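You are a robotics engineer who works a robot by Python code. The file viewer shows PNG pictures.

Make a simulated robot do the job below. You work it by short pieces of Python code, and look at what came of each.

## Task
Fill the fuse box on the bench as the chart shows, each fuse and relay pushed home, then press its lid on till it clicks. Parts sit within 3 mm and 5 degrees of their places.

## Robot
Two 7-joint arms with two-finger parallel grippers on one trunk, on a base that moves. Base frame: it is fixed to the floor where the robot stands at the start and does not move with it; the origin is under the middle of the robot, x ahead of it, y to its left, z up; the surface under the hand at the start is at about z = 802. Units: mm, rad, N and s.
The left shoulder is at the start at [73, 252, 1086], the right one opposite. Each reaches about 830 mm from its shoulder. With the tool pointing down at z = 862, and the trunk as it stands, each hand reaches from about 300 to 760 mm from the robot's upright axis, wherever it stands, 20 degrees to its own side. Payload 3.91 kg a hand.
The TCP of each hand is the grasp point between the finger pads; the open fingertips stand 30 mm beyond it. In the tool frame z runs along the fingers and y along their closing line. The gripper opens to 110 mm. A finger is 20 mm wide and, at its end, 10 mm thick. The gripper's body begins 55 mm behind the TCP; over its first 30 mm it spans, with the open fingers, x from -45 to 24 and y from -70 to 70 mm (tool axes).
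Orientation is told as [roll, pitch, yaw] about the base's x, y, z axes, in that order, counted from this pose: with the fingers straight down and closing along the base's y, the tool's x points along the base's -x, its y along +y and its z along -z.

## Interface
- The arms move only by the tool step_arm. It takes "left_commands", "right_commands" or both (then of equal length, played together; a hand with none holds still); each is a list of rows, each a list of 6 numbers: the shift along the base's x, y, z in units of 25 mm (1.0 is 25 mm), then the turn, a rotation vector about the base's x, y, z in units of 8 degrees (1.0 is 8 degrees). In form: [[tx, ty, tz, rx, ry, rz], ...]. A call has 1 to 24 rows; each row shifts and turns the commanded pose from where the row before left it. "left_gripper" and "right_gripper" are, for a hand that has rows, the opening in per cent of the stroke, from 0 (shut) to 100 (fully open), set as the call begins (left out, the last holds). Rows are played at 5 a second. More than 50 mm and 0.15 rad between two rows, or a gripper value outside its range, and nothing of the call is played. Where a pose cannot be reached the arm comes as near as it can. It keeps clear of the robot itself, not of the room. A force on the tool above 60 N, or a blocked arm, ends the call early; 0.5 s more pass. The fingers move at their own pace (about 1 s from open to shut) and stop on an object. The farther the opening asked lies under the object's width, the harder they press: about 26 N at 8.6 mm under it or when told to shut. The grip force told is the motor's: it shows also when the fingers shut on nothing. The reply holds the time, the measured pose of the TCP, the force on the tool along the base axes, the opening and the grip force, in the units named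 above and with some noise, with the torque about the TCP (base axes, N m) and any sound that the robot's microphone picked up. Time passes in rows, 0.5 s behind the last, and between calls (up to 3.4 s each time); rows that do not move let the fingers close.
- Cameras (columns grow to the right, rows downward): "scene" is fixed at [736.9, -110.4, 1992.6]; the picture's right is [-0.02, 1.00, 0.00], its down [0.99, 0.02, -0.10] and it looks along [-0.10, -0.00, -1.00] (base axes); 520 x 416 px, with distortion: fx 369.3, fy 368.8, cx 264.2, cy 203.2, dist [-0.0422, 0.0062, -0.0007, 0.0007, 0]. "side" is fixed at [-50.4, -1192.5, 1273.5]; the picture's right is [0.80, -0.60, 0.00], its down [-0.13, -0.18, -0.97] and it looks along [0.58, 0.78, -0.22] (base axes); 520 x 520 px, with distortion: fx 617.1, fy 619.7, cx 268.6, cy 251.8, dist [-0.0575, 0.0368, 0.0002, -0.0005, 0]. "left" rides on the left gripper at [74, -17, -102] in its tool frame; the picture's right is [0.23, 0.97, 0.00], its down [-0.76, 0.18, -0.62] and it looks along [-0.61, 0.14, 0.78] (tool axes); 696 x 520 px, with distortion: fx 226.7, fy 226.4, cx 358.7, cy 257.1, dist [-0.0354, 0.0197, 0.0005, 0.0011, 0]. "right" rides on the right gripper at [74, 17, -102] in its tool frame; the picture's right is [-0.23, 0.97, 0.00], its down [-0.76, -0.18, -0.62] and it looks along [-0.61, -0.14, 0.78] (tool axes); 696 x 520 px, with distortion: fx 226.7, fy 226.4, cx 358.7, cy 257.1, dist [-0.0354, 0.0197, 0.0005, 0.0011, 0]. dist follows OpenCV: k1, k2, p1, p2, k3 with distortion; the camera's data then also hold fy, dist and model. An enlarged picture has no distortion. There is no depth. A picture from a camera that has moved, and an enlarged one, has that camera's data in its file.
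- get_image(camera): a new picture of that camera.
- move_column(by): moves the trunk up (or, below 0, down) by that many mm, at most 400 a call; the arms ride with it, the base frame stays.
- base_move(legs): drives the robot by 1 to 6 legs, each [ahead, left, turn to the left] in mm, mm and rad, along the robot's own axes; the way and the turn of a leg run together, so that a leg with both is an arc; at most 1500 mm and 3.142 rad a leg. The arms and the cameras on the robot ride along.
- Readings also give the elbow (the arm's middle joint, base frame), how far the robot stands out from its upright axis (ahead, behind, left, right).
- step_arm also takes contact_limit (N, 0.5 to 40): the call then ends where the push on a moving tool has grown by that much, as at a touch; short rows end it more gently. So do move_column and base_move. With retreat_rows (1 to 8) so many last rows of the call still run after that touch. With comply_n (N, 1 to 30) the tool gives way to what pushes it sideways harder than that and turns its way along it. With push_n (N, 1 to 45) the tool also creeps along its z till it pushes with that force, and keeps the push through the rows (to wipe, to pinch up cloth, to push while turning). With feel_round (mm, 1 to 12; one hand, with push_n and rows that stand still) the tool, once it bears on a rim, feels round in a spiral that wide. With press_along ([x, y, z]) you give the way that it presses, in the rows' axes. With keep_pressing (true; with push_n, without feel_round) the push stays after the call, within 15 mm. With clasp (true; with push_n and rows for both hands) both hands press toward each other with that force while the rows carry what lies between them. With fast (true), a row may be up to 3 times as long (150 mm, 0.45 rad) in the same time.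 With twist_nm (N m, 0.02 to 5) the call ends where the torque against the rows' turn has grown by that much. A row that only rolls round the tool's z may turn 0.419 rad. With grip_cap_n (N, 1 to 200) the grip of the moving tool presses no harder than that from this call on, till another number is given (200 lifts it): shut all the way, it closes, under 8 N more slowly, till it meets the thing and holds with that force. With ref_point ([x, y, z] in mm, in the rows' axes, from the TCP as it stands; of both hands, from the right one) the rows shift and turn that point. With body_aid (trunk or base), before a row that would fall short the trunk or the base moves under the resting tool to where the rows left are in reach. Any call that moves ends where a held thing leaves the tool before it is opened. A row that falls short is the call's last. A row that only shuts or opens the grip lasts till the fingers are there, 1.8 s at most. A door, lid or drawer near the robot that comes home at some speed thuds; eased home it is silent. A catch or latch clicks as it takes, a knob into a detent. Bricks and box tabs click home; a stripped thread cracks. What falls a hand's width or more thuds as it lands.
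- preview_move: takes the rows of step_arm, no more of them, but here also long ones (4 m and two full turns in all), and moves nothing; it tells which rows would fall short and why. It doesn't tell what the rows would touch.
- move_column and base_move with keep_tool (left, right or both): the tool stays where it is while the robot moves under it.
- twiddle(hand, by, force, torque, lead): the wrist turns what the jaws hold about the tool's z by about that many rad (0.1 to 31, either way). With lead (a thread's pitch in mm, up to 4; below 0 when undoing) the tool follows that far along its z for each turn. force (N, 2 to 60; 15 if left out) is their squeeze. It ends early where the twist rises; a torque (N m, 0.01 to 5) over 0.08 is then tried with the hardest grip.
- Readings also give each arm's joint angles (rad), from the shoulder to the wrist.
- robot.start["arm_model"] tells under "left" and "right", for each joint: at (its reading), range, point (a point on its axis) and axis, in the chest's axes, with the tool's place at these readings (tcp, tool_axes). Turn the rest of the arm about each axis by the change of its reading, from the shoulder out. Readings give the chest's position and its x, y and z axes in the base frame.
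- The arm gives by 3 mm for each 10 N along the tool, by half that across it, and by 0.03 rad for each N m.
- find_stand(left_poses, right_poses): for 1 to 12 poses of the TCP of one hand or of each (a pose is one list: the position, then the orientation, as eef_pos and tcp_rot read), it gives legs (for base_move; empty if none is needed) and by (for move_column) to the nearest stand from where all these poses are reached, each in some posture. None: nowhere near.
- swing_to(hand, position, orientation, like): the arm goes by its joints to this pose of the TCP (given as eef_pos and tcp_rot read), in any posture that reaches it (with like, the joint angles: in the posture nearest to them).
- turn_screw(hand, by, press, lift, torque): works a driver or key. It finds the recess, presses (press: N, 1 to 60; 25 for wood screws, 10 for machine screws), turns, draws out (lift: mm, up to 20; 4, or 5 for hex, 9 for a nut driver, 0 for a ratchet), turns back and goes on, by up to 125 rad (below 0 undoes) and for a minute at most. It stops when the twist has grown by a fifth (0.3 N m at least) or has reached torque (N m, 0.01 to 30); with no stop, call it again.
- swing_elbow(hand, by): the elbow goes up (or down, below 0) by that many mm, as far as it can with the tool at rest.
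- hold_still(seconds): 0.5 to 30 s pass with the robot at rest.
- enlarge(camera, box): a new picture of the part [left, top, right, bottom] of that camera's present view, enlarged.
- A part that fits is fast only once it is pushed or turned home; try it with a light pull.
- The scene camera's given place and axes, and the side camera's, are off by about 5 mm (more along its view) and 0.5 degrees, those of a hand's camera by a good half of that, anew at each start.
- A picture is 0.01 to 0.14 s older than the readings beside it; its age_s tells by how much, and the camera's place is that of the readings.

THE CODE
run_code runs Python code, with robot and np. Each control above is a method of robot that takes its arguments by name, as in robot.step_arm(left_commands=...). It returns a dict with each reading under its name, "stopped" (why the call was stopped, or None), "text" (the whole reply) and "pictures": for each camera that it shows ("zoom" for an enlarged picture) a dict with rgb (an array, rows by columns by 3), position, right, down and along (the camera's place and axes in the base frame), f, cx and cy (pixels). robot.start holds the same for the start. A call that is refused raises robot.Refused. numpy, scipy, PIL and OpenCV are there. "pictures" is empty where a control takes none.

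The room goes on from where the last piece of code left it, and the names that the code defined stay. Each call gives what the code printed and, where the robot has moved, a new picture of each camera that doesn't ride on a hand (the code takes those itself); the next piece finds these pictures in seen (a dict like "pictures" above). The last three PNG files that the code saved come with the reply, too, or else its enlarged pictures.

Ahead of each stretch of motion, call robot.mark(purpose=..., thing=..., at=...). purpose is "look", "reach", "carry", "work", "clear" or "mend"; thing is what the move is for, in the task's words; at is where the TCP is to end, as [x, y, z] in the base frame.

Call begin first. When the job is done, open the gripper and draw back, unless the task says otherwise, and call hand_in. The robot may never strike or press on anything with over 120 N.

Request:
begin()

```text
The code runs in /workdir/runs/start0.
clock: 0.0
left_eef_pos: [409.1, 283.9, 1053.2]
left_tcp_rot: [-0.001, -0.001, 0.002]
left_force: [0.8, -1.0, -0.4]
left_ft_torque: [0.02, 0.02, 0.04]
left_finger_gap: 109.8
left_gripper_force: 0.3
left_joint angles: [2.126, 1.021, -1.066, 2.094, 1.859, -2.011, 1.143]
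left_elbow: [267.8, 520.9, 1105.4]
right_eef_pos: [496.8, -16.0, 1119.3]
right_tcp_rot: [0.0, -0.001, 0.001]
right_force: [-0.4, -0.1, 0.1]
right_ft_torque: [0.0, 0.03, -0.01]
right_finger_gap: 110.0
right_gripper_force: 0.1
right_joint angles: [2.375, 0.161, -1.248, 1.365, -1.368, 1.974, -1.854]
right_elbow: [393.8, -279.7, 1181.8]
trunk travel left (down, up): [-350.0, 164.0]
robot x, y, heading: [0.1, 1.6, 0.0]
stands out: [544.0, 306.0, 597.0, 350.0]
chest position: [55.7, -0.4, 1097.0]
chest axes: [[0.8595, 0.0, -0.5112], [0.0, 1.0, 0.0], [0.5112, 0.0, 0.8595]]
at 0 s; pictures: scene, side
```

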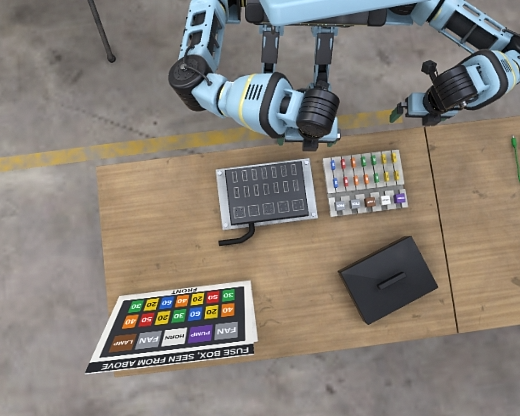

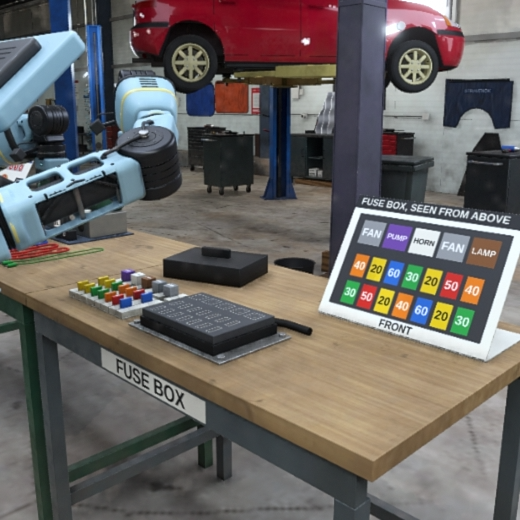

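```python
import cv2, json
from PIL import Image
print(robot.start.keys())
def save(p,name):
    Image.fromarray(np.asarray(p['rgb']).astype(np.uint8)).save(name)
def meta(p): return {k:(v if k!='rgb' else np.asarray(v).shape) for k,v in p.items()}
z1=robot.enlarge(camera='scene',box=[205,140,325,255])['pictures']['zoom']
z2=robot.enlarge(camera='scene',box=[315,135,420,230])['pictures']['zoom']
z3=robot.enlarge(camera='side',box=[310,185,520,375])['pictures']['zoom']
for z in (z1,z2,z3): print(meta(z))
save(z1,'z1.png');save(z2,'z2.png');save(z3,'z3.png')
```

```text
dict_keys(['stopped', 'text', 'clock', 'left_eef_pos', 'left_tcp_rot', 'left_force', 'left_ft_torque', 'left_finger_gap', 'left_gripper_force', 'left_joint angles', 'left_elbow', 'right_eef_pos', 'right_tcp_rot', 'right_force', 'right_ft_torque', 'right_finger_gap', 'right_gripper_force', 'right_joint angles', 'right_elbow', 'trunk travel left (down, up)', 'robot x, y, heading', 'stands out', 'chest position', 'chest axes', 'pictures', 'arm_model'])
{'position': array([ 736.9, -110.4, 1992.6]), 'right': array([-0.018 ,  0.9998,  0.    ]), 'down': array([ 0.995 ,  0.0179, -0.0979]), 'along': array([-0.0979, -0.0018, -0.9952]), 'f': 1335.1, 'cx': 257.1, 'cy': 229.1, 'age_s': 0.049, 'rgb': (417, 520, 3)}
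{'position': array([ 736.9, -110.4, 1992.6]), 'right': array([-0.018 ,  0.9998,  0.    ]), 'down': array([ 0.995 ,  0.0179, -0.0979]), 'along': array([-0.0979, -0.0018, -0.9952]), 'f': 1608.5, 'cx': -192.7, 'cy': 299.4, 'age_s': 0.049, 'rgb': (417, 520, 3)}
{'position': array([  -50.4, -1192.5,  1273.5]), 'right': array([ 0.8003, -0.5996,  0.    ]), 'down': array([-0.1334, -0.178 , -0.9749]), 'along': array([ 0.5846,  0.7802, -0.2225]), 'f': 1507.7, 'cx': -101.2, 'cy': 190.5, 'age_s': 0.075, 'rgb': (520, 520, 3)}
at 0 s; pictures: z1.png, z2.png, z3.png
```

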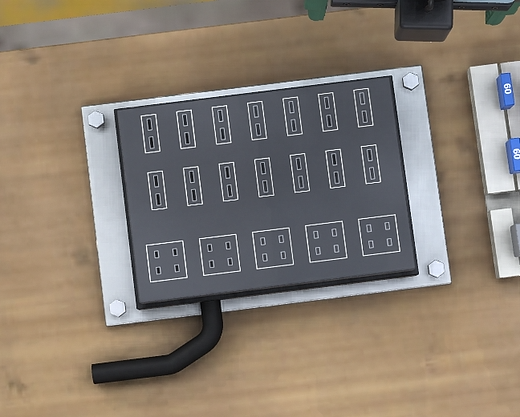

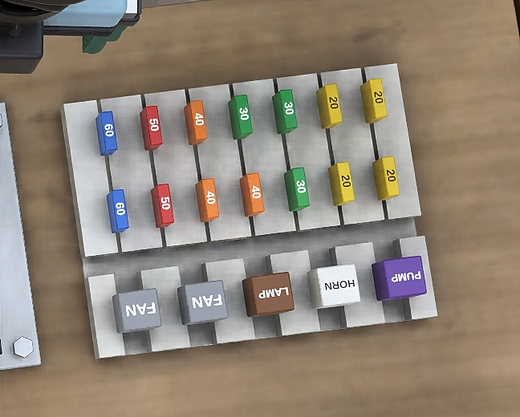

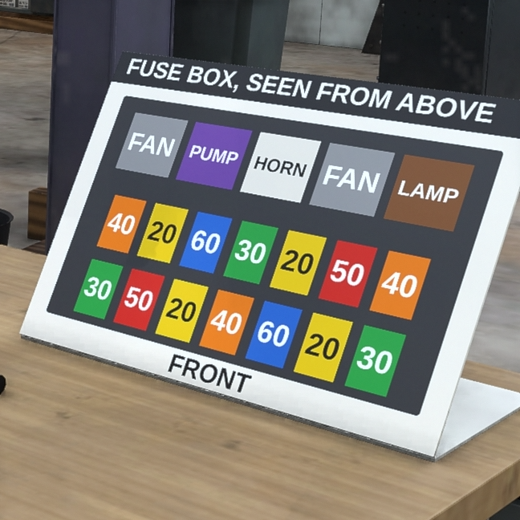

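```python
s1=robot.enlarge(camera='side',box=[60,255,200,335])['pictures']['zoom']
s2=robot.enlarge(camera='side',box=[125,275,305,375])['pictures']['zoom']
s3=robot.enlarge(camera='side',box=[155,230,280,300])['pictures']['zoom']
for z in (s1,s2,s3): print(meta(z))
save(s1,'z1.png');save(s2,'z2.png');save(s3,'z3.png')
```

```text
{'position': array([  -50.4, -1192.5,  1273.5]), 'right': array([ 0.8003, -0.5996,  0.    ]), 'down': array([-0.1334, -0.178 , -0.9749]), 'along': array([ 0.5846,  0.7802, -0.2225]), 'f': 2271.0, 'cx': 772.6, 'cy': 100.6, 'age_s': 0.075, 'rgb': (520, 520, 3)}
{'position': array([  -50.4, -1192.5,  1273.5]), 'right': array([ 0.8003, -0.5996,  0.    ]), 'down': array([-0.1334, -0.178 , -0.9749]), 'along': array([ 0.5846,  0.7802, -0.2225]), 'f': 1775.4, 'cx': 414.9, 'cy': 49.3, 'age_s': 0.075, 'rgb': (520, 520, 3)}
{'position': array([  -50.4, -1192.5,  1273.5]), 'right': array([ 0.8003, -0.5996,  0.    ]), 'down': array([-0.1334, -0.178 , -0.9749]), 'along': array([ 0.5846,  0.7802, -0.2225]), 'f': 2562.0, 'cx': 472.6, 'cy': 205.4, 'age_s': 0.075, 'rgb': (520, 520, 3)}
at 0 s; pictures: z1.png, z2.png, z3.png
```

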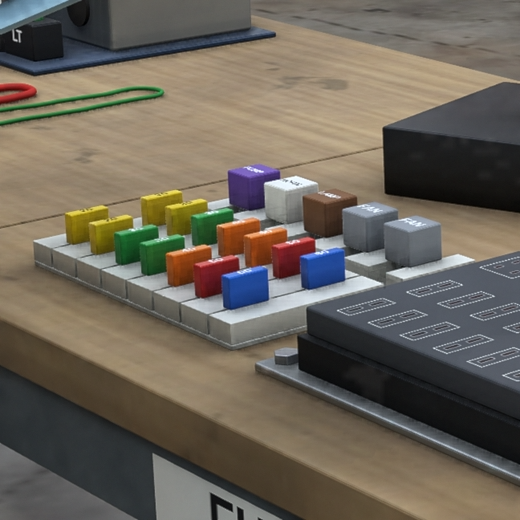

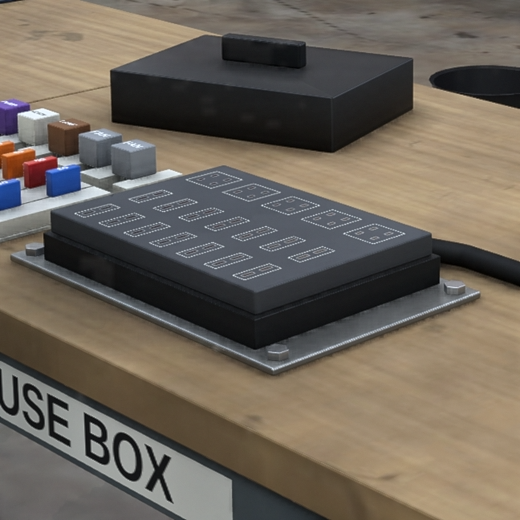

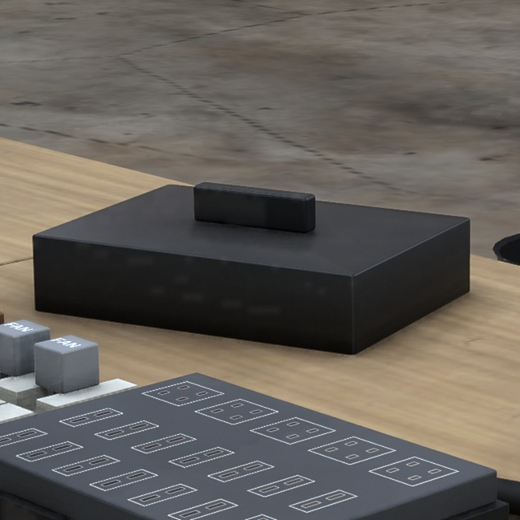

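```python
L0=robot.get_image(camera='left')['pictures']['left']
R0=robot.get_image(camera='right')['pictures']['right']
print(meta(L0));print(meta(R0))
save(L0,'z1.png');save(R0,'z2.png')
z4=robot.enlarge(camera='scene',box=[330,225,450,335])['pictures']['zoom']
save(z4,'z3.png');print(meta(z4))
print(robot.start['arm_model'])
```

```text
{'position': array([ 337. ,  266.6, 1154. ]), 'right': array([-2.284e-01,  9.736e-01, -7.000e-04]), 'down': array([0.7609, 0.1789, 0.6237]), 'along': array([ 0.6074,  0.142 , -0.7817]), 'f': 226.7, 'cx': 358.7, 'cy': 257.1, 'fy': 226.4, 'dist': array([-0.0354,  0.0197,  0.0005,  0.0011,  0.    ]), 'model': 'radial', 'age_s': 0.026, 'rgb': (520, 696, 3)}
{'position': array([4.2420e+02, 5.0000e-01, 1.2224e+03]), 'right': array([2.275e-01, 9.738e-01, 1.000e-04]), 'down': array([ 0.7609, -0.1778,  0.6241]), 'along': array([ 0.6077, -0.1418, -0.7814]), 'f': 226.7, 'cx': 358.7, 'cy': 257.1, 'fy': 226.4, 'dist': array([-0.0354,  0.0197,  0.0005,  0.0011,  0.    ]), 'model': 'radial', 'age_s': 0.047, 'rgb': (520, 696, 3)}
{'position': array([ 736.9, -110.4, 1992.6]), 'right': array([-0.018 ,  0.9998,  0.    ]), 'down': array([ 0.995 ,  0.0179, -0.0979]), 'along': array([-0.0979, -0.0018, -0.9952]), 'f': 1371.6, 'cx': -212.7, 'cy': -81.2, 'age_s': 0.049, 'rgb': (417, 520, 3)}
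{'left': {'at': [2.12564, 1.02032, -1.06622, 2.09422, 1.85878, -2.0101, 1.14284], 'range': [[-1.15192, 2.96706], [-0.40143, 2.56563], [-2.56563, 2.56563], [0.03491, 2.51327], [-2.86234, 2.86234], [-2.00713, 2.00713], [-3.00197, 3.00197]], 'point': [[20.0, 182.0, 0.0], [20.0, 252.0, 0.0], [64.4, 337.1, 27.5], [179.4, 521.9, 115.8], [207.0, 456.3, 190.0], [229.3, 284.5, 306.7], [257.4, 284.4, 259.4]], 'axis': [[0.0, -1.0, 0.0], [-0.5269, 0.0, 0.8499], [-0.4446, -0.8523, -0.2756], [0.8114, -0.2529, -0.5269], [-0.1064, 0.8226, -0.5586], [-0.7815, -0.4165, -0.4645], [-0.5111, 0.0006, 0.8595]], 'slides': [False, False, False, False, False, False, False], 'tcp': [326.4, 284.4, 143.4], 'tool_axes': [[-0.8595, -0.0017, -0.5111], [-0.0011, 1.0, -0.0014], [0.5111, -0.0006, -0.8595]]}, 'right': {'at': [2.37557, 0.16057, -1.24843, 1.3645, -1.36869, 1.97344, -1.85302], 'range': [[-1.15192, 2.96706], [-0.40143, 2.56563], [-2.56563, 2.56563], [0.03491, 2.51327], [-2.86234, 2.86234], [-2.00713, 2.00713], [-3.00197, 3.00197]], 'point': [[20.0, -182.0, 0.0], [20.0, -252.0, 0.0], [88.3, -268.0, 71.0], [244.1, -277.1, 246.6], [266.9, -200.7, 311.5], [270.9, -16.1, 409.2], [299.1, -16.1, 361.9]], 'axis': [[0.0, -1.0, 0.0], [0.7206, 0.0, -0.6933], [0.6844, -0.1599, 0.7114], [-0.7186, -0.3128, 0.6211], [0.0196, 0.8837, 0.4677], [-0.8252, 0.2784, -0.4914], [0.5117, 0.0, -0.8592]], 'slides': [False, False, False, False, False, False, False], 'tcp': [368.2, -16.1, 245.9], 'tool_axes': [[-0.8592, -0.0001, -0.5117], [-0.0001, 1.0, 0.0], [0.5117, 0.0, -0.8592]]}}
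at 0 s; pictures: z1.png, z2.png, z3.png
```

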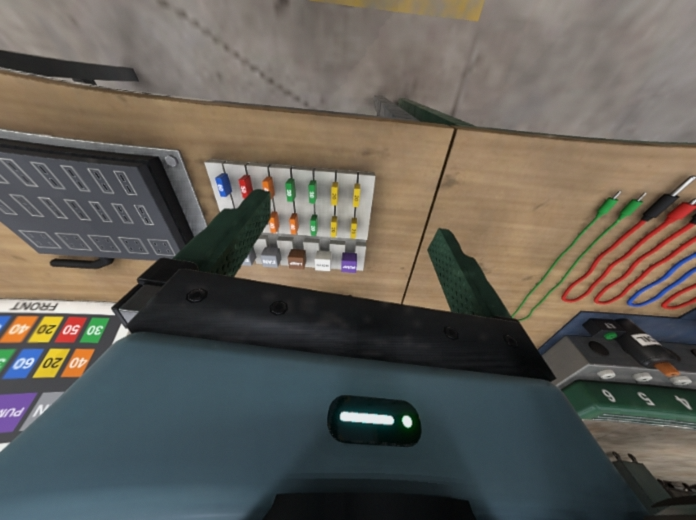

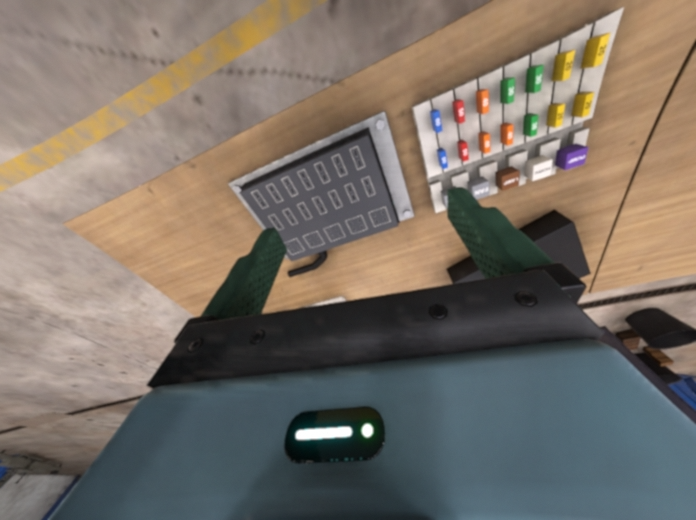

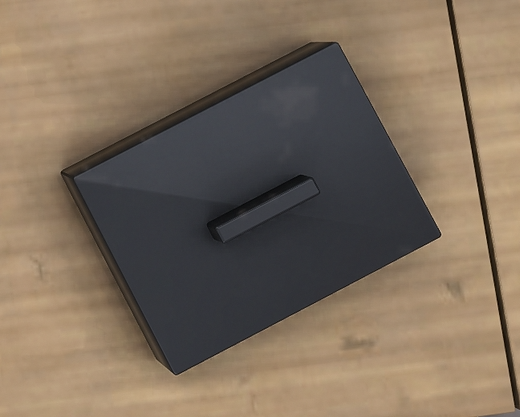

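```python
from scipy.spatial.transform import Rotation as Rot
from scipy.optimize import least_squares
def camR(p): return np.array([p['right'],p['down'],p['along']],float)  # rows
def proj(p,X):
    X=np.atleast_2d(np.asarray(X,float))
    c=(X-np.asarray(p['position']))@camR(p).T
    x=c[:,0]/c[:,2];y=c[:,1]/c[:,2]
    if p.get('dist') is not None:
        k1,k2,p1,p2,k3=p['dist'];r2=x*x+y*y
        d=1+k1*r2+k2*r2*r2+k3*r2**3
        x,y=x*d+2*p1*x*y+p2*(r2+2*x*x), y*d+p1*(r2+2*y*y)+2*p2*x*y
    return np.c_[p['f']*x+p['cx'],p.get('fy',p['f'])*y+p['cy']]
def ray(p,uv):
    uv=np.atleast_2d(np.asarray(uv,float))
    K=np.array([[p['f'],0,p['cx']],[0,p.get('fy',p['f']),p['cy']],[0,0,1]])
    d=np.asarray(p['dist'],float) if p.get('dist') is not None else np.zeros(5)
    n=cv2.undistortPoints(uv.reshape(-1,1,2),K,d).reshape(-1,2)
    r=np.c_[n,np.ones(len(n))]@camR(p)
    return r/np.linalg.norm(r,axis=1)[:,None]
def onz(p,uv,z):
    r=ray(p,uv);o=np.asarray(p['position'],float)
    return o+r*((z-o[2])/r[:,2])[:,None]
def tri(obs):
    A=np.zeros((3,3));b=np.zeros(3)
    for p,uv in obs:
        r=ray(p,uv)[0];M=np.eye(3)-np.outer(r,r);A+=M;b+=M@np.asarray(p['position'])
    X=np.linalg.solve(A,b)
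    return X,[np.round(proj(p,X)[0]-uv,1) for p,uv in obs]
np.set_printoptions(precision=2,suppress=True,linewidth=160)
print('box corners')
for a,b in [((362,108),(97,211)),((150,133),(257,272)),((379,235),(213,180)),((167,261),(375,235))]:
    print(tri([(z1,a),(s2,b)]))
print('fuses')
for a,b in [((108,133),(246,271)),((120,211),(323,253)),((376,100),(87,211)),((140,310),(413,222)),((403,277),(254,170))]:
    print(tri([(z2,a),(s1,b)]))
print('lid')
for a,b in [((75,181),(353,276)),((339,43),(33,235)),((441,235),(166,185)),((176,374),(470,218))]:
    print(tri([(z4,a),(s3,b)]))
Rz1=robot.enlarge(camera='right',box=[220,100,430,280])['pictures']['zoom']
Rz2=robot.enlarge(camera='right',box=[400,0,640,220])['pictures']['zoom']
Lz1=robot.enlarge(camera='left',box=[195,145,385,285])['pictures']['zoom']
for z in (Rz1,Rz2,Lz1): print(meta(z))
save(Rz1,'z1.png');save(Rz2,'z2.png');save(Lz1,'z3.png')
```

```text
box corners
(array([521.3 , -25.39, 857.62]), [array([-1.8,  2.9]), array([-3.7, -0.5])])
(array([ 547.24, -208.43,  856.61]), [array([-2.8,  4. ]), array([-6.1, -0.3])])
(array([631.03,  -9.96, 857.84]), [array([-2. ,  2.9]), array([-3.7, -0.3])])
(array([ 657.59, -191.59,  855.71]), [array([-3.3,  4.3]), array([-6.3,  0. ])])
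fuses
(array([502.57, 100.6 , 852.38]), [array([-1.6,  2.7]), array([-3.5, -0.6])])
(array([559.21, 109.11, 851.91]), [array([-1.9,  3. ]), array([-3.7, -0.6])])
(array([473.88, 294.33, 852.67]), [array([-0.8,  1.2]), array([-1.3, -0.3])])
(array([630.95, 121.91, 857.47]), [array([-2.2,  3.3]), array([-4.1, -0.5])])
(array([603.1 , 308.94, 858.59]), [array([-1.2,  1.8]), array([-2. , -0.3])])
lid
(array([837.16, 123.2 , 865.58]), [array([-1.7,  2.2]), array([-3.4,  0. ])])
(array([721.89, 338.62, 867.97]), [array([-1.5,  2.2]), array([-3.1, -0.4])])
(array([873.28, 418.03, 868.44]), [array([-0.6,  0.7]), array([-0.9,  0. ])])
(array([988.32, 202.33, 867.55]), [array([-2.5,  3.3]), array([-4.7,  0.2])])
{'position': array([ 424.2,    0.5, 1222.4]), 'right': array([0.23, 0.97, 0.  ]), 'down': array([ 0.76, -0.18,  0.62]), 'along': array([ 0.61, -0.14, -0.78]), 'f': 639.2, 'cx': 445.6, 'cy': 451.8, 'age_s': 0.047, 'rgb': (517, 696, 3)}
{'position': array([ 424.2,    0.5, 1222.4]), 'right': array([0.23, 0.97, 0.  ]), 'down': array([ 0.76, -0.18,  0.62]), 'along': array([ 0.61, -0.14, -0.78]), 'f': 524.3, 'cx': -26.1, 'cy': 603.2, 'age_s': 0.047, 'rgb': (517, 696, 3)}
{'position': array([ 337. ,  266.6, 1154. ]), 'right': array([-0.23,  0.97, -0.  ]), 'down': array([0.76, 0.18, 0.62]), 'along': array([ 0.61,  0.14, -0.78]), 'f': 816.1, 'cx': 600.7, 'cy': 413.3, 'age_s': 0.026, 'rgb': (517, 696, 3)}
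at 0 s; pictures: z1.png, z2.png, z3.png
```

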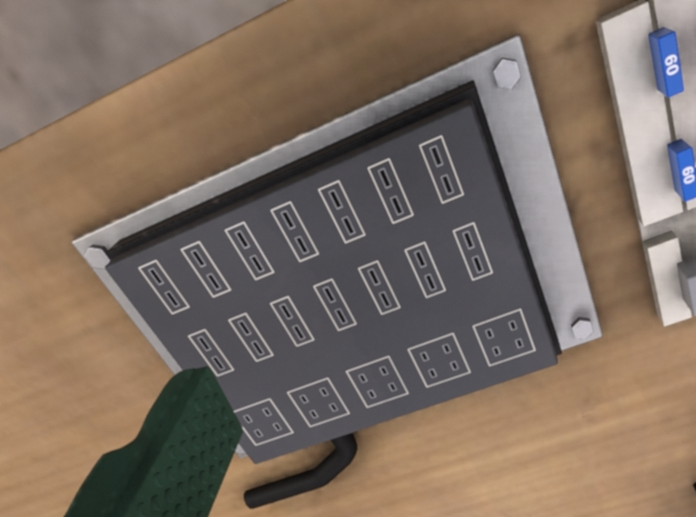

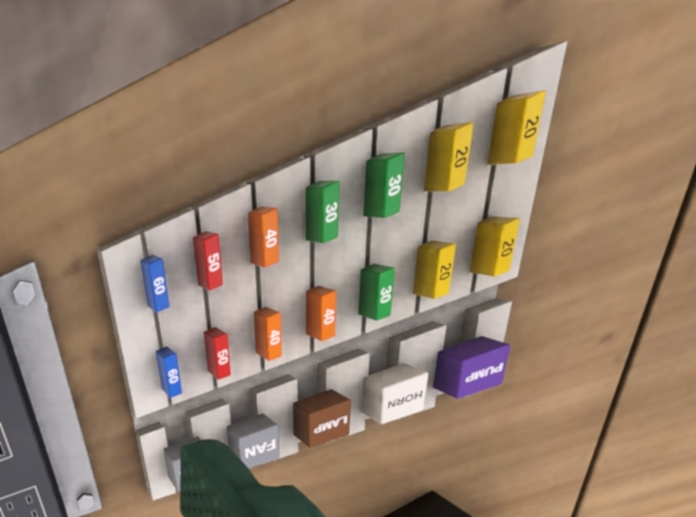

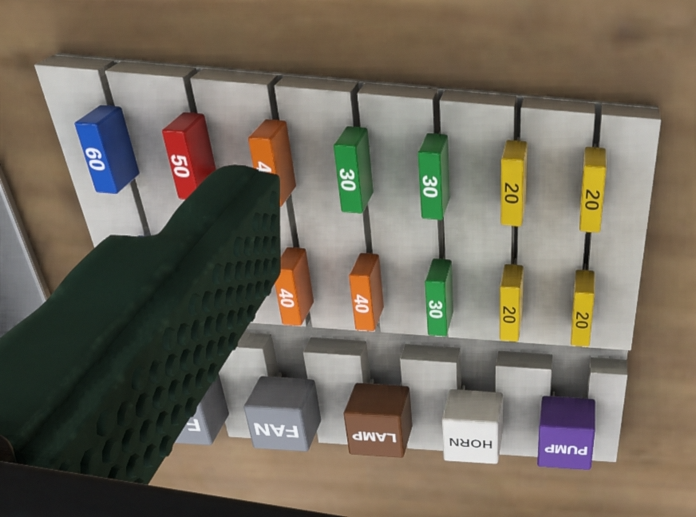

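```python
SZ={'scene':(520,416),'side':(520,520),'left':(696,520),'right':(696,520)}
def tiles(cam,base,pts,zoom=5.0,margin=4):
    uv=proj(base,pts);W,H=SZ[cam]
    l,t=np.maximum(uv.min(0)-margin,0);r,b=np.minimum(uv.max(0)+margin,[W,H])
    tw,th=W/zoom,H/zoom
    nx=max(1,int(np.ceil((r-l-tw)/(tw*0.85)))+1);ny=max(1,int(np.ceil((b-t-th)/(th*0.85)))+1)
    xs=np.linspace(l,r-tw,nx) if nx>1 else [(l+r-tw)/2]
    ys=np.linspace(t,b-th,ny) if ny>1 else [(t+b-th)/2]
    out=[]
    for y in ys:
        for x in xs:
            x=min(max(x,0),W-tw);y=min(max(y,0),H-th)
            out.append(robot.enlarge(camera=cam,box=[int(round(x)),int(round(y)),int(round(x+tw)),int(round(y+th))])['pictures']['zoom'])
    return out
def sample(ts,X):
    # X (...,3) world points in the nominal camera model -> colours
    sh=X.shape[:-1];P=X.reshape(-1,3)
    best=np.full(len(P),-1.0);out=np.zeros((len(P),3),np.float32)
    for p in ts:
        uv=proj(p,P);h,w=p['rgb'].shape[:2]
        m=np.minimum(np.minimum(uv[:,0],w-1-uv[:,0]),np.minimum(uv[:,1],h-1-uv[:,1]))
        im=cv2.remap(np.asarray(p['rgb'],np.float32),uv[:,0].reshape(sh).astype(np.float32),uv[:,1].reshape(sh).astype(np.float32),cv2.INTER_LINEAR).reshape(-1,3)
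        k=(m>best)&(m>=0);out[k]=im[k];best[k]=m[k]
    return out.reshape(sh+(3,))
def frame(x,y,z,yaw):
    c,s=np.cos(yaw),np.sin(yaw);return np.array([x,y,z],float),np.array([[c,-s,0],[s,c,0],[0,0,1]])
def grid(fr,ar,br,res,h=0):
    # picture: rows along +a (local x), columns along +b (local y)
    a=np.arange(ar[0],ar[1]+1e-6,res);b=np.arange(br[0],br[1]+1e-6,res)
    A,B=np.meshgrid(a,b,indexing='ij')
    return fr[0]+np.stack([A,B,np.full_like(A,h)],-1)@fr[1].T
def sv(a,n): Image.fromarray(np.clip(a,0,255).astype(np.uint8)).save(n)
S0=robot.start['pictures']['scene'];D0=robot.start['pictures']['side']
BASE={'scene':S0,'side':D0,'left':L0,'right':R0}
fb=frame(590,-108,853,np.radians(8.1))
G=grid(fb,(-95,95),(-130,130),0.25)
cor=G[[0,0,-1,-1],[0,-1,0,-1]]
TB={c:tiles(c,BASE[c],cor) for c in BASE}
print({c:len(TB[c]) for c in TB})
O={c:sample(TB[c],G) for c in TB}
sv(O['scene'],'z1.png');sv(O['right'],'z2.png');sv(O['left'],'z3.png')
```

```text
{'scene': 1, 'side': 2, 'left': 4, 'right': 4}
at 0 s; pictures: z1.png, z2.png, z3.png
```

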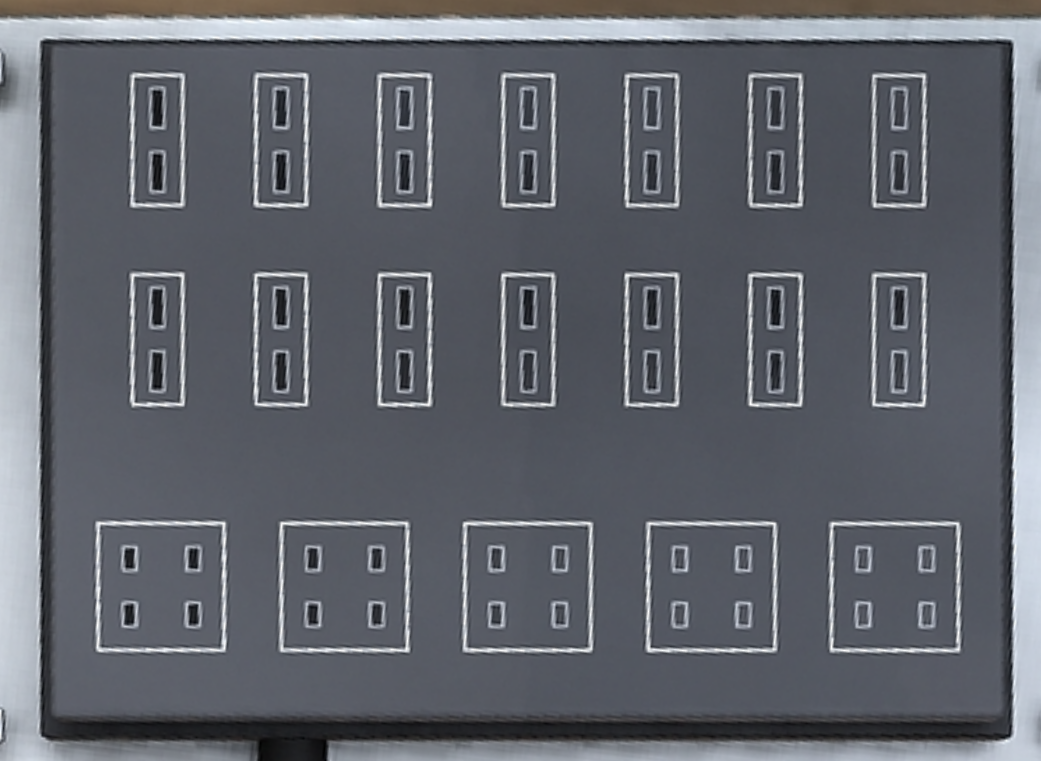

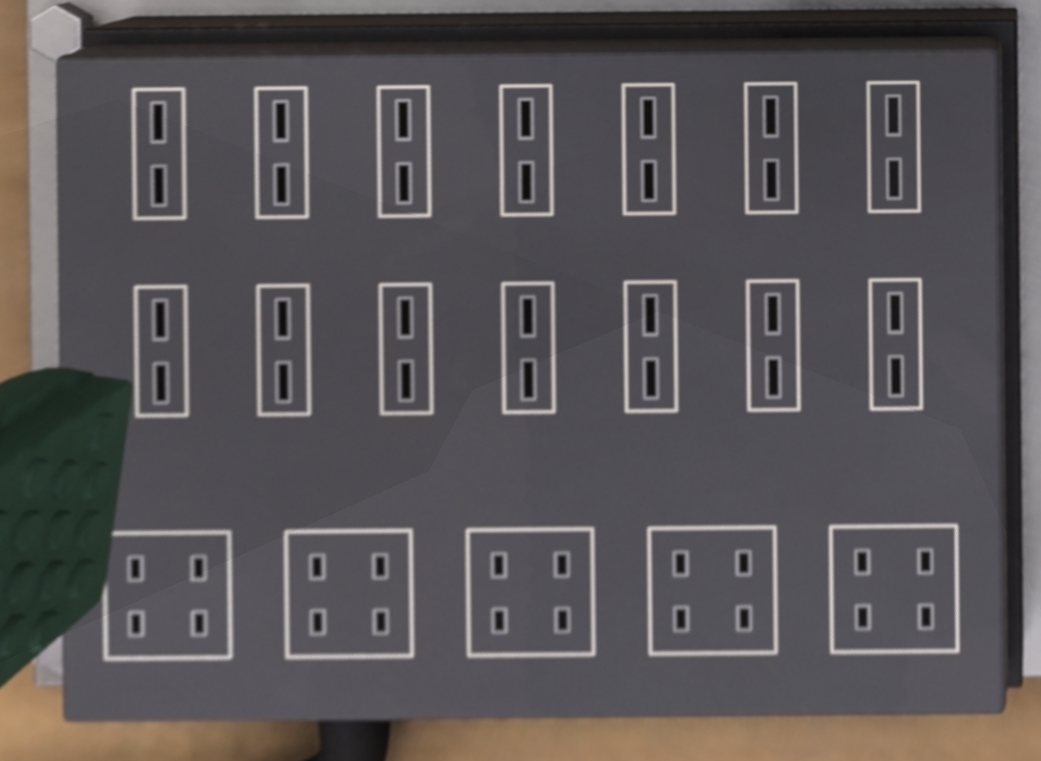

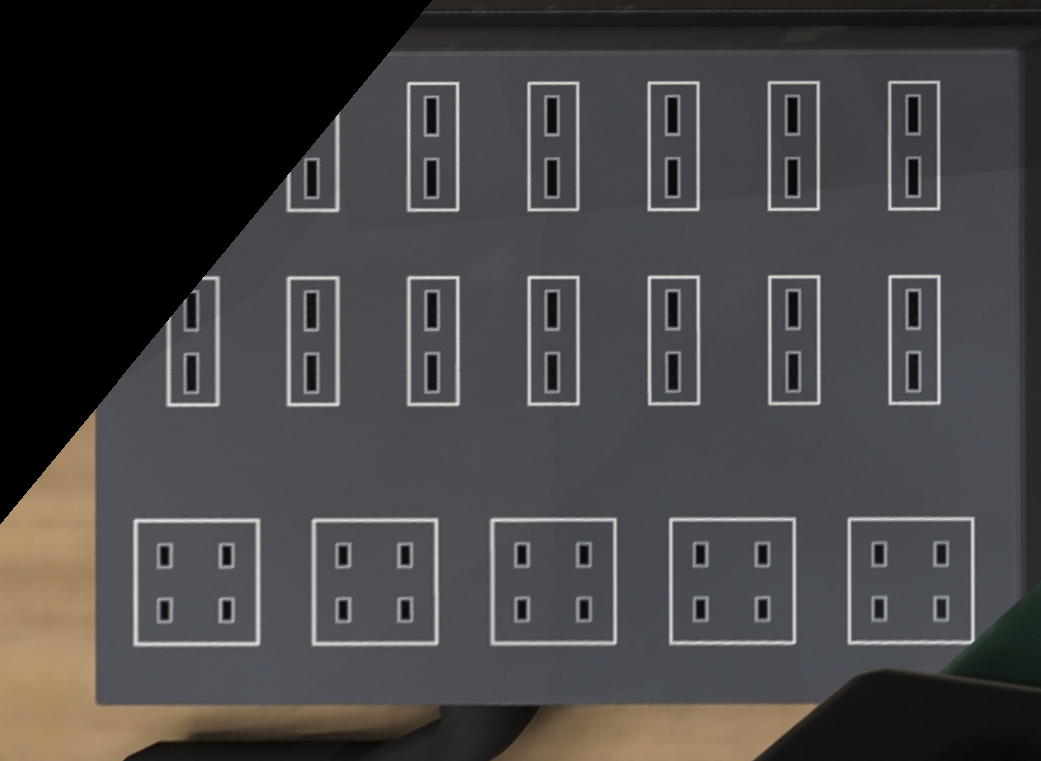

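```python
# box model, local a (away from robot), b (to the robot's left)
SOCK={}
for j in range(7):
    SOCK[('F',j)]=np.array([-56.,93-31*j,0]);SOCK[('M',j)]=np.array([-6.,93-31*j,0])
for j in range(5): SOCK[('R',j)]=np.array([56.,92-46*j,0])
HALF={'F':(16.6,6.45),'M':(16.6,6.45),'R':(16.0,16.0)}
from scipy import ndimage as ndi
def find_sock(ts,fr,key,off=(0,0),srch=3.0,res=0.1,ret=False):
    ha,hb=HALF[key[0]];c=SOCK[key][:2]+np.asarray(off)
    m=srch+2
    ar=(c[0]-ha-m,c[0]+ha+m);br=(c[1]-hb-m,c[1]+hb+m)
    im=sample(ts,grid(fr,ar,br,res)).min(-1)
    g=ndi.gaussian_filter(im,0.25/res)-ndi.gaussian_filter(im,0.9/res)
    a=ar[0]+res*np.arange(im.shape[0]);b=br[0]+res*np.arange(im.shape[1])
    A,B=np.meshgrid(np.arange(-ha-1.5,ha+1.5+1e-6,res),np.arange(-hb-1.5,hb+1.5+1e-6,res),indexing='ij')
    d=np.maximum(np.abs(A)-ha,np.abs(B)-hb);T=np.exp(-d**2/(2*0.35**2)).astype(np.float32)
    r=cv2.matchTemplate(g.astype(np.float32),T,cv2.TM_CCORR)
    i,j=np.unravel_index(r.argmax(),r.shape)
    ca=a[i]+ha+1.5;cb=b[j]+hb+1.5
    # refine each side
    def side(axis,pos,lo,hi):
        if axis==0: pr=np.median(g[:,(b>lo)&(b<hi)],axis=1);x=a
        else: pr=np.median(g[(a>lo)&(a<hi),:],axis=0);x=b
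        k=np.where(np.abs(x-pos)<1.0)[0];q=k[pr[k].argmax()]
        if q<=0 or q>=len(x)-1: return pos,0
        den=pr[q-1]-2*pr[q]+pr[q+1]
        return x[q]+res*(0.5*(pr[q-1]-pr[q+1])/den if den<0 else 0),pr[q]
    e=[side(0,ca-ha,cb-hb+1,cb+hb-1),side(0,ca+ha,cb-hb+1,cb+hb-1),side(1,cb-hb,ca-ha+1,ca+ha-1),side(1,cb+hb,ca-ha+1,ca+ha-1)]
    e=np.array(e);cc=np.array([(e[0,0]+e[1,0])/2,(e[2,0]+e[3,0])/2,0])
    return fr[0]+fr[1]@cc, e[:,1].min(), (e[1,0]-e[0,0],e[3,0]-e[2,0]),cc[:2]-SOCK[key][:2]
sv(O['side'],'z1.png')
OB0={}
for c,off in (('scene',(-4,2)),('right',(-2,2)),('left',(-3,7))):
    OB0[c]={}
    for k in SOCK:
        X,q,sz,d=find_sock(TB[c],fb,k,off,srch=5)
        print(c,k,round(q,1),np.round(sz,2),d)
        OB0[c][k]=(X,q)
```

```text
scene ('F', 0) 61.7 [32.5  12.54] [-4.02  1.68]
scene ('M', 0) 63.8 [32.49 12.53] [-4.15  1.64]
scene ('F', 1) 59.9 [32.52 12.59] [-4.01  1.79]
scene ('M', 1) 63.1 [32.54 12.6 ] [-4.16  1.76]
scene ('F', 2) 62.3 [32.48 12.57] [-4.05  1.89]
scene ('M', 2) 64.0 [32.48 12.56] [-4.17  1.89]
scene ('F', 3) 62.9 [32.52 12.54] [-4.03  1.98]
scene ('M', 3) 63.7 [32.54 12.53] [-4.21  1.96]
scene ('F', 4) 62.0 [32.48 12.57] [-4.05  2.05]
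scene ('M', 4) 66.5 [32.46 12.57] [-4.19  2.04]
scene ('F', 5) 62.3 [32.5 12.6] [-4.06  2.16]
scene ('M', 5) 65.5 [32.53 12.59] [-4.23  2.16]
scene ('F', 6) 64.1 [32.49 12.55] [-4.07  2.28]
scene ('M', 6) 65.5 [32.47 12.54] [-4.23  2.27]
scene ('R', 0) 65.6 [31.67 31.72] [-4.36  1.62]
scene ('R', 1) 64.5 [31.67 31.7 ] [-4.39  1.8 ]
scene ('R', 2) 64.4 [31.68 31.46] [-4.4   1.85]
scene ('R', 3) 64.1 [31.67 31.47] [-4.43  1.98]
scene ('R', 4) 63.9 [31.69 31.54] [-4.45  2.15]
right ('F', 0) 47.5 [32.16 12.45] [-2.4   0.32]
right ('M', 0) 48.0 [32.21 12.44] [-3.05  0.81]
right ('F', 1) 47.8 [32.16 12.43] [-2.11  0.7 ]
right ('M', 1) 47.5 [32.23 12.44] [-2.76  1.19]
right ('F', 2) 46.8 [32.16 12.44] [-1.84  1.09]
right ('M', 2) 47.1 [32.21 12.41] [-2.49  1.63]
right ('F', 3) 47.2 [32.17 12.4 ] [-1.56  1.49]
right ('M', 3) 43.8 [32.13 12.41] [-2.18  1.98]
right ('F', 4) 46.4 [32.21 12.44] [-1.25  1.87]
right ('M', 4) 42.3 [32.14 12.43] [-1.89  2.38]
right ('F', 5) 45.5 [32.22 12.41] [-0.96  2.27]
right ('M', 5) 42.2 [32.15 12.43] [-1.61  2.78]
right ('F', 6) 42.7 [32.22 12.45] [-0.68  2.65]
right ('M', 6) 39.9 [32.14 12.43] [-1.34  3.19]
right ('R', 0) 42.0 [31.35 31.39] [-3.89  1.43]
right ('R', 1) 40.7 [31.34 31.4 ] [-3.5   2.02]
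right ('R', 2) 39.9 [31.33 31.17] [-3.08  2.53]
right ('R', 3) 39.3 [31.35 31.2 ] [-2.65  3.12]
right ('R', 4) 36.7 [31.32 31.13] [-2.26  3.81]
left ('F', 0) -1.3 [34.6  12.24] [-4.18  5.42]
left ('M', 0) -1.3 [32.28 12.22] [-3.84  5.51]
left ('F', 1) -1.4 [34.41 12.22] [-3.99  6.34]
left ('M', 1) 6.4 [32.21 12.22] [-3.8   6.45]
left ('F', 2) -1.3 [34.7  12.22] [-4.06  7.28]
left ('M', 2) -1.3 [34.74 12.27] [-2.45  7.37]
left ('F', 3) -1.1 [34.55 12.19] [-1.05  8.23]
left ('M', 3) -1.4 [34.52 12.2 ] [-2.49  8.28]
left ('F', 4) -1.8 [34.56 12.22] [-0.97  9.17]
left ('M', 4) -1.5 [35.59 12.21] [-1.89  9.23]
left ('F', 5) 0.0 [34.06 13.71] [-3.57  9.41]
left ('M', 5) -1.6 [34.53 12.21] [-5.24 10.2 ]
left ('F', 6) 0.0 [33.1 12.9] [-9.45  0.6 ]
left ('M', 6) -0.0 [32.24 12.21] [-4.03 11.17]
left ('R', 0) 50.8 [30.89 30.76] [-5.92  5.7 ]
left ('R', 1) 48.2 [30.88 30.75] [-5.84  6.99]
left ('R', 2) 27.5 [30.86 29.92] [-5.74  8.69]
left ('R', 3) 24.7 [30.85 29.61] [-5.63 10.19]
left ('R', 4) 7.9 [30.86 31.21] [-5.53 11.4 ]
at 0 s; pictures: z1.png
```

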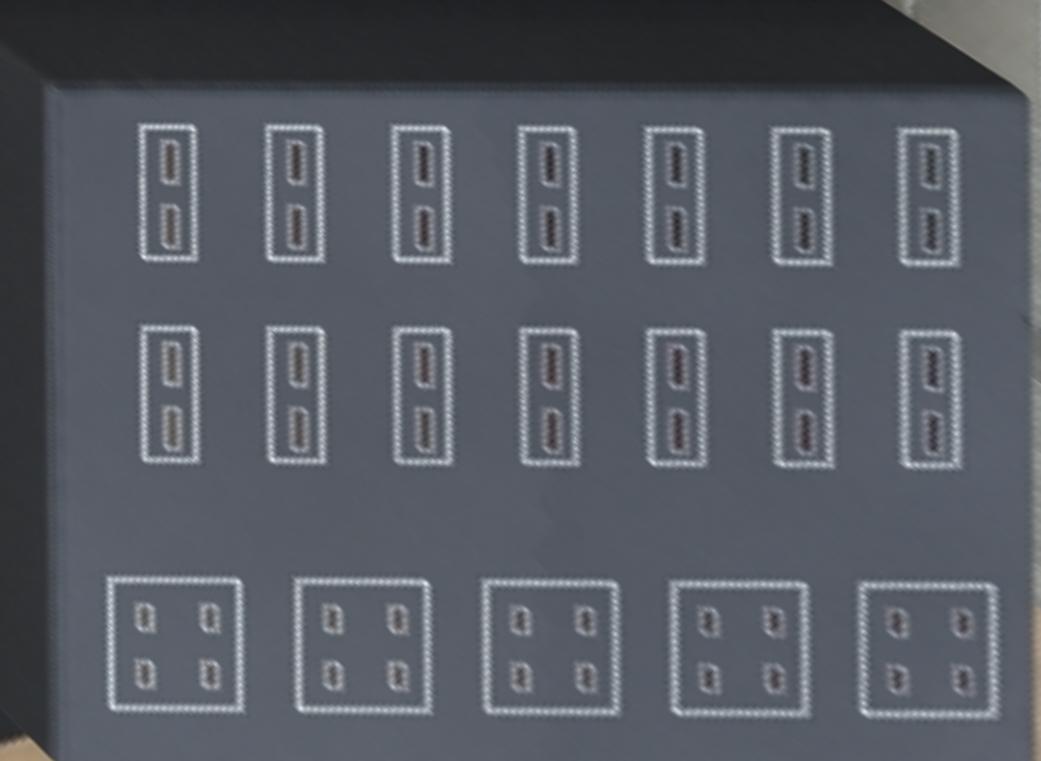

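```python
HALF={'F':(16.3,6.3),'M':(16.3,6.3),'R':(15.9,15.9)}
def corr(p,d):
    # d: shift (3, camera axes), rotvec (3, camera axes)
    R=camR(p);q=dict(p);R2=Rot.from_rotvec(d[3:6]).as_matrix().T@R
    q['position']=np.asarray(p['position'])+R.T@d[:3];q['right'],q['down'],q['along']=R2
    return q
def nrm(p,X):
    c=(np.atleast_2d(X)-np.asarray(p['position']))@camR(p).T;return c[:,:2]/c[:,2:3]
def observe_box(ts,fr,d=None,off=(0,0),srch=2.0,keys=None,qmin=15):
    tc=[corr(t,d) for t in ts] if d is not None else ts
    ob={}
    for k in (keys or SOCK):
        X,q,sz,dd=find_sock(tc,fr,k,off,srch=srch)
        if q>qmin and abs(sz[0]-2*HALF[k[0]][0])<1.0 and abs(sz[1]-2*HALF[k[0]][1])<0.8: ob[k]=nrm(tc[0],X)[0]
    return ob
OBS={}
OBS['scene']=observe_box(TB['scene'],fb,off=(-4,2))
OBS['right']=observe_box(TB['right'],frame(590,-108,848,np.radians(8.1)),off=(0,0),srch=4)
OBS['side']=observe_box(TB['side'],fb,off=(10,7),srch=4,qmin=8)
OBS['left']=observe_box(TB['left'],frame(590,-108,844,np.radians(8.1)),off=(3,-3),srch=5)
print({c:len(OBS[c]) for c in OBS})
CAMS=['scene','side','left','right']
SIG={'scene':np.array([4,4,7,.007,.007,.007]),'side':np.array([4,4,7,.007,.007,.007]),'left':np.array([2,2,3,.004,.004,.004]),'right':np.array([2,2,3,.004,.004,.004])}
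def resid(x):
    fr=frame(*x[:4]);r=[]
    for i,c in enumerate(CAMS):
        d=x[4+6*i:10+6*i];p=corr(TB[c][0],d)
        ks=list(OBS[c]);X=fr[0]+np.array([SOCK[k] for k in ks])@fr[1].T
        r+=list(((nrm(p,X)-np.array([OBS[c][k] for k in ks]))/1.0e-4).ravel());r+=list(d/SIG[c])
    return np.array(r)
x0=np.r_[586,-107,848,np.radians(8.1),np.zeros(24)]
s=least_squares(resid,x0,x_scale='jac',loss='soft_l1',f_scale=2)
print(s.x[:3],np.degrees(s.x[3]),s.cost,np.sqrt(np.diag(np.linalg.inv(s.jac.T@s.jac)))[:4])
DC={c:s.x[4+6*i:10+6*i] for i,c in enumerate(CAMS)}
for c in CAMS: print(c,DC[c][:3],np.degrees(DC[c][3:]))
print(np.round(resid(s.x),1))
FB=frame(*s.x[:4])
ft=frame(555,205,845,np.radians(8.1))
G=grid(ft,(-110,110),(-150,150),0.3)
cor=np.r_[G[[0,0,-1,-1],[0,-1,0,-1]],G[[0,0,-1,-1],[0,-1,0,-1]]-[0,0,35]]
TT={c:tiles(c,BASE[c],cor) for c in BASE}
for i,c in enumerate(['scene','left','right']): sv(sample([corr(t,DC[c]) for t in TT[c]],G),f'z{i+1}.png')
```

```text
{'scene': 19, 'right': 19, 'side': 17, 'left': 16}
[ 591.08 -109.82  846.94] 8.421440067807968 17.384416398823557 [1.67 1.54 1.84 0.  ]
scene [-0.21  3.    1.62] [-0.16 -0.14 -0.35]
side [-1.61  2.73 -0.36] [-0.29 -0.   -0.22]
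left [ 1.52  0.56 -3.53] [ 0.06  0.1  -0.15]
right [-1.26  0.23  2.21] [-0.1  -0.11  0.19]
[ 0.3 -0.1  0.  -0.1 -0.  -0.2 -0.1 -0.1 -0.1  0.  -0.4 -0.  -0.  -0.2 -0.2  0.2  0.2 -0.1 -0.1 -0.1  0.1 -0.2 -0.2  0.1 -0.  -0.1 -0.1 -0.  -0.2  0.2 -0.5
  0.3  0.3  0.1  0.6  0.1  0.6  0.1 -0.1  0.7  0.2 -0.4 -0.3 -0.9 -0.1 -0.   0.1  0.   0.   0.   0.2  0.   0.1 -0.   0.4  0.1 -0.2 -0.1 -0.   0.1 -0.2 -0.1
 -0.1  0.   0.1  0.   0.   0.  -0.1  0.2  0.1  0.1 -0.3 -0.1 -0.  -0.2  0.1 -0.1 -0.4  0.7 -0.1 -0.7 -0.  -0.5  0.6  0.3 -0.2 -0.2  0.8 -0.1 -0.6 -0.1  0.2
 -0.2 -0.5 -0.3  0.2  0.4 -0.2 -0.4 -0.   0.3 -0.6 -0.4 -2.  -0.6 -0.5  0.  -1.   0.2  1.1  0.4  2.   0.3  0.7  0.3  0.8  0.3 -1.2  0.3  0.4 -0.7 -0.   0.
 -0.4 -0.1  0.6 -0.1  0.3 -0.1  0.6  0.  -0.7  0.5 -0.   0.5 -0.2 -0.6 -0.4 -0.  -0.4 -0.5 -0.4 -0.2 -0.4 -0.3  0.2 -0.2 -0.5 -0.1 -0.8  0.  -0.5  0.6  1.6
  0.   2.2 -0.2  0.4  0.7 -0.6  0.1  0.7 -0.4 -0.5  0.8]
at 0 s; pictures: z1.png, z2.png, z3.png
```

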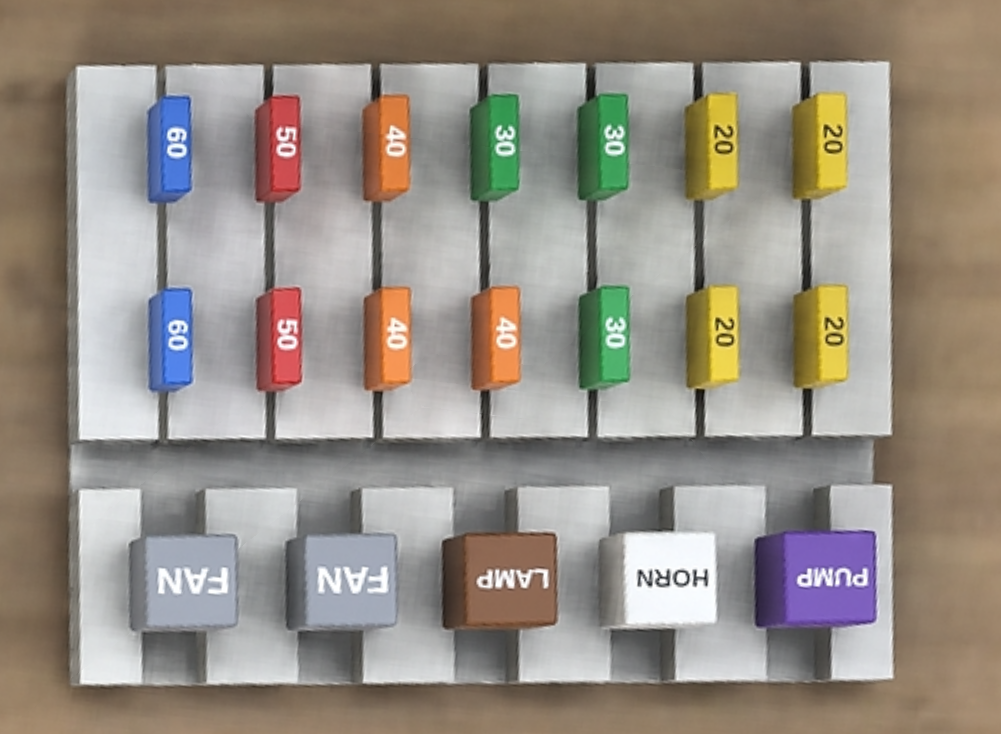

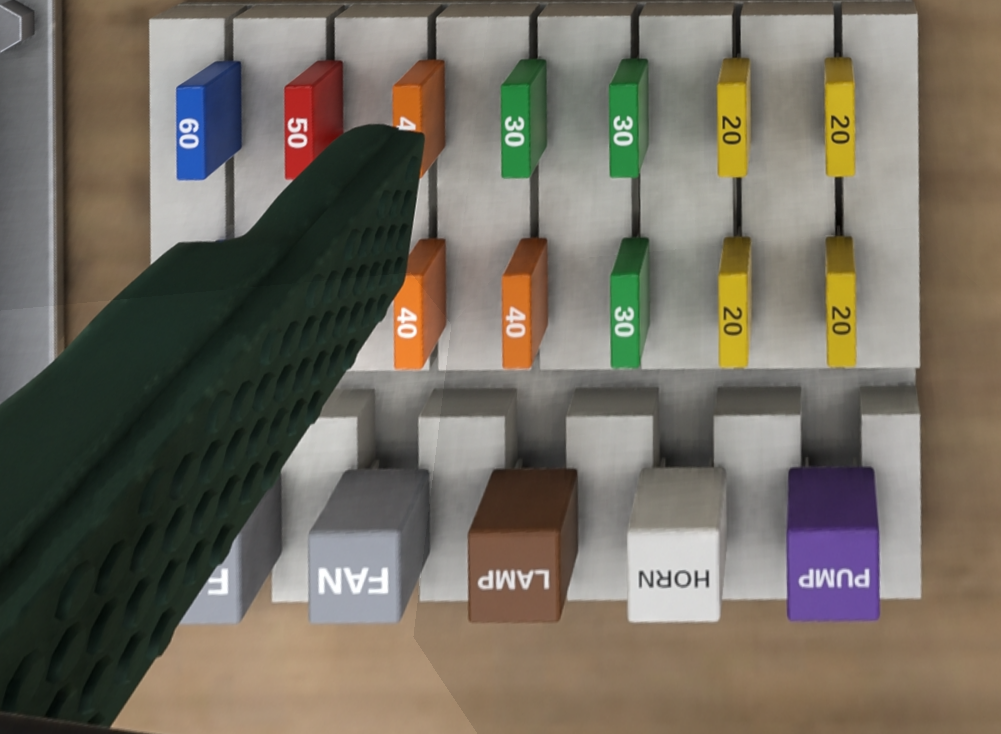

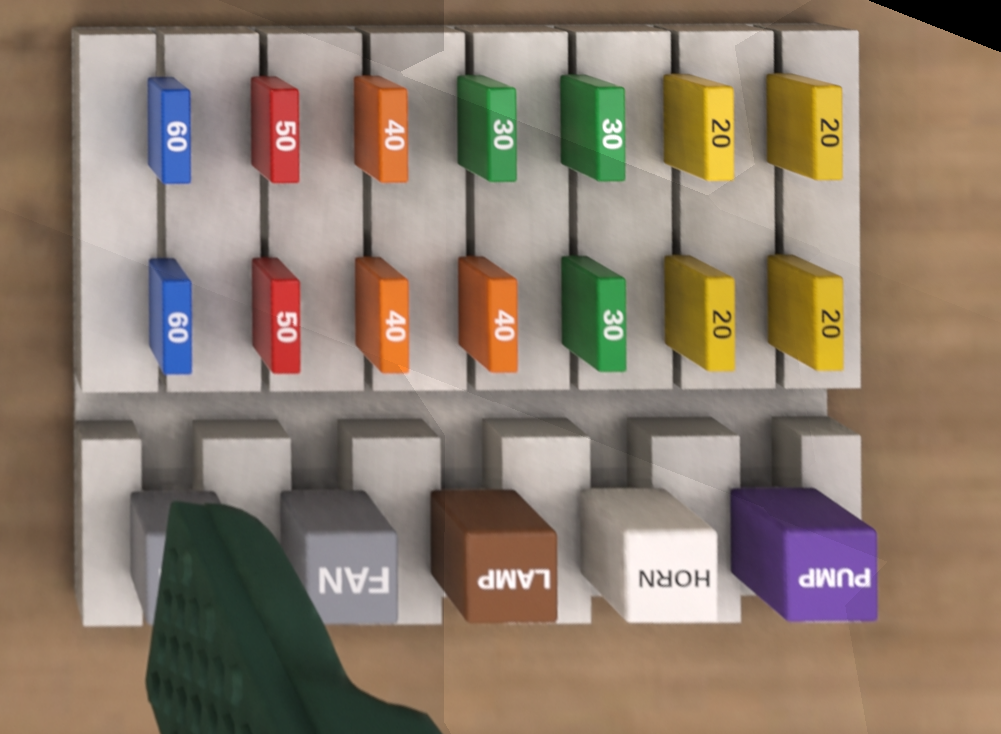

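```python
TTc={c:[corr(t,DC[c]) for t in TT[c]] for c in TT}
def o2w(uv): return ft[0]+ft[1]@np.array([-110+0.3*uv[1],-150+0.3*uv[0],0])
def tri_o(d):
    return tri([(TTc[c][0],proj(TTc[c][0],o2w(uv))[0]) for c,uv in d.items()])
for d in [dict(scene=(177,141.5),left=(190,133),right=(177,137)),dict(scene=(833,139),left=(840,130),right=(829,133)),dict(scene=(834,331),left=(841,320),right=(830,323)),dict(scene=(351,580),left=(353,577),right=(352,577)),dict(scene=(831,577),left=(834,574),right=(833,574))]:
    X,e=tri_o(d);print(X,(X-FB[0])@FB[1],e)
sv(sample(TTc['side'],FB[0]+np.stack(np.broadcast_arrays(np.arange(-110,110,0.25)[None,:],215.0,np.arange(20,-60,-0.25)[:,None]),-1)@FB[1].T),'z1.png')
yaw=np.radians(8.42)
def W(a,b,h=0): return FB[0]+FB[1]@np.array([a,b,h],float)
poses=[list(W(a,b,h))+[0,0,yaw] for a,b,h in [(56,-92,35),(-56,-93,35),(56,92,35),(56,-92,90),(-60,410,10),(70,410,10),(-60,215,10),(70,215,10)]]
print(robot.find_stand(left_poses=poses))
print(robot.find_stand(right_poses=poses))
print(robot.find_stand(left_poses=[[857,270,890,0,0,np.radians(28)],[591,-110,930,0,0,yaw]]))
```

```text
[501.09 100.52 840.52] [-58.22 221.25  -6.43] [array([0.2, 0.4]), array([-0.6, -0. ]), array([-0.2, -0.9])]
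[472.25 296.17 840.51] [-58.09 419.02  -6.43] [array([ 0.5, -0. ]), array([-0.7, -0.3]), array([-0.8,  0.2])]
[529.4  304.63 840.5 ] [ -0.32 419.01  -6.44] [array([ 0.5, -0.1]), array([-0.5, -0.4]), array([-0.7,  0.5])]
[624.38 170.1  844.16] [ 73.93 272.02  -2.79] [array([ 0.2, -0.3]), array([ 0.4, -0.1]), array([-0.7,  0.7])]
[603.11 312.97 844.13] [ 73.82 416.47  -2.81] [array([ 0.7, -0.4]), array([-0.3, -0.2]), array([-1.7,  1. ])]
{'stopped': None, 'text': 'legs: [[225.0, -150.0, 0.0]]\nby: 100.0', 'legs': [[225.0, -150.0, 0.0]], 'by': 100.0, 'pictures': {}}
{'stopped': None, 'text': 'legs: [[75.0, 225.0, 0.0], [0.0, 0.0, 0.262]]\nby: 0.0', 'legs': [[75.0, 225.0, 0.0], [0.0, 0.0, 0.262]], 'by': 0.0, 'pictures': {}}
{'stopped': None, 'text': 'legs: [[300.0, 0.0, 0.0]]\nby: 0.0', 'legs': [[300.0, 0.0, 0.0]], 'by': 0.0, 'pictures': {}}
at 0 s; pictures: scene, side, z1.png
```

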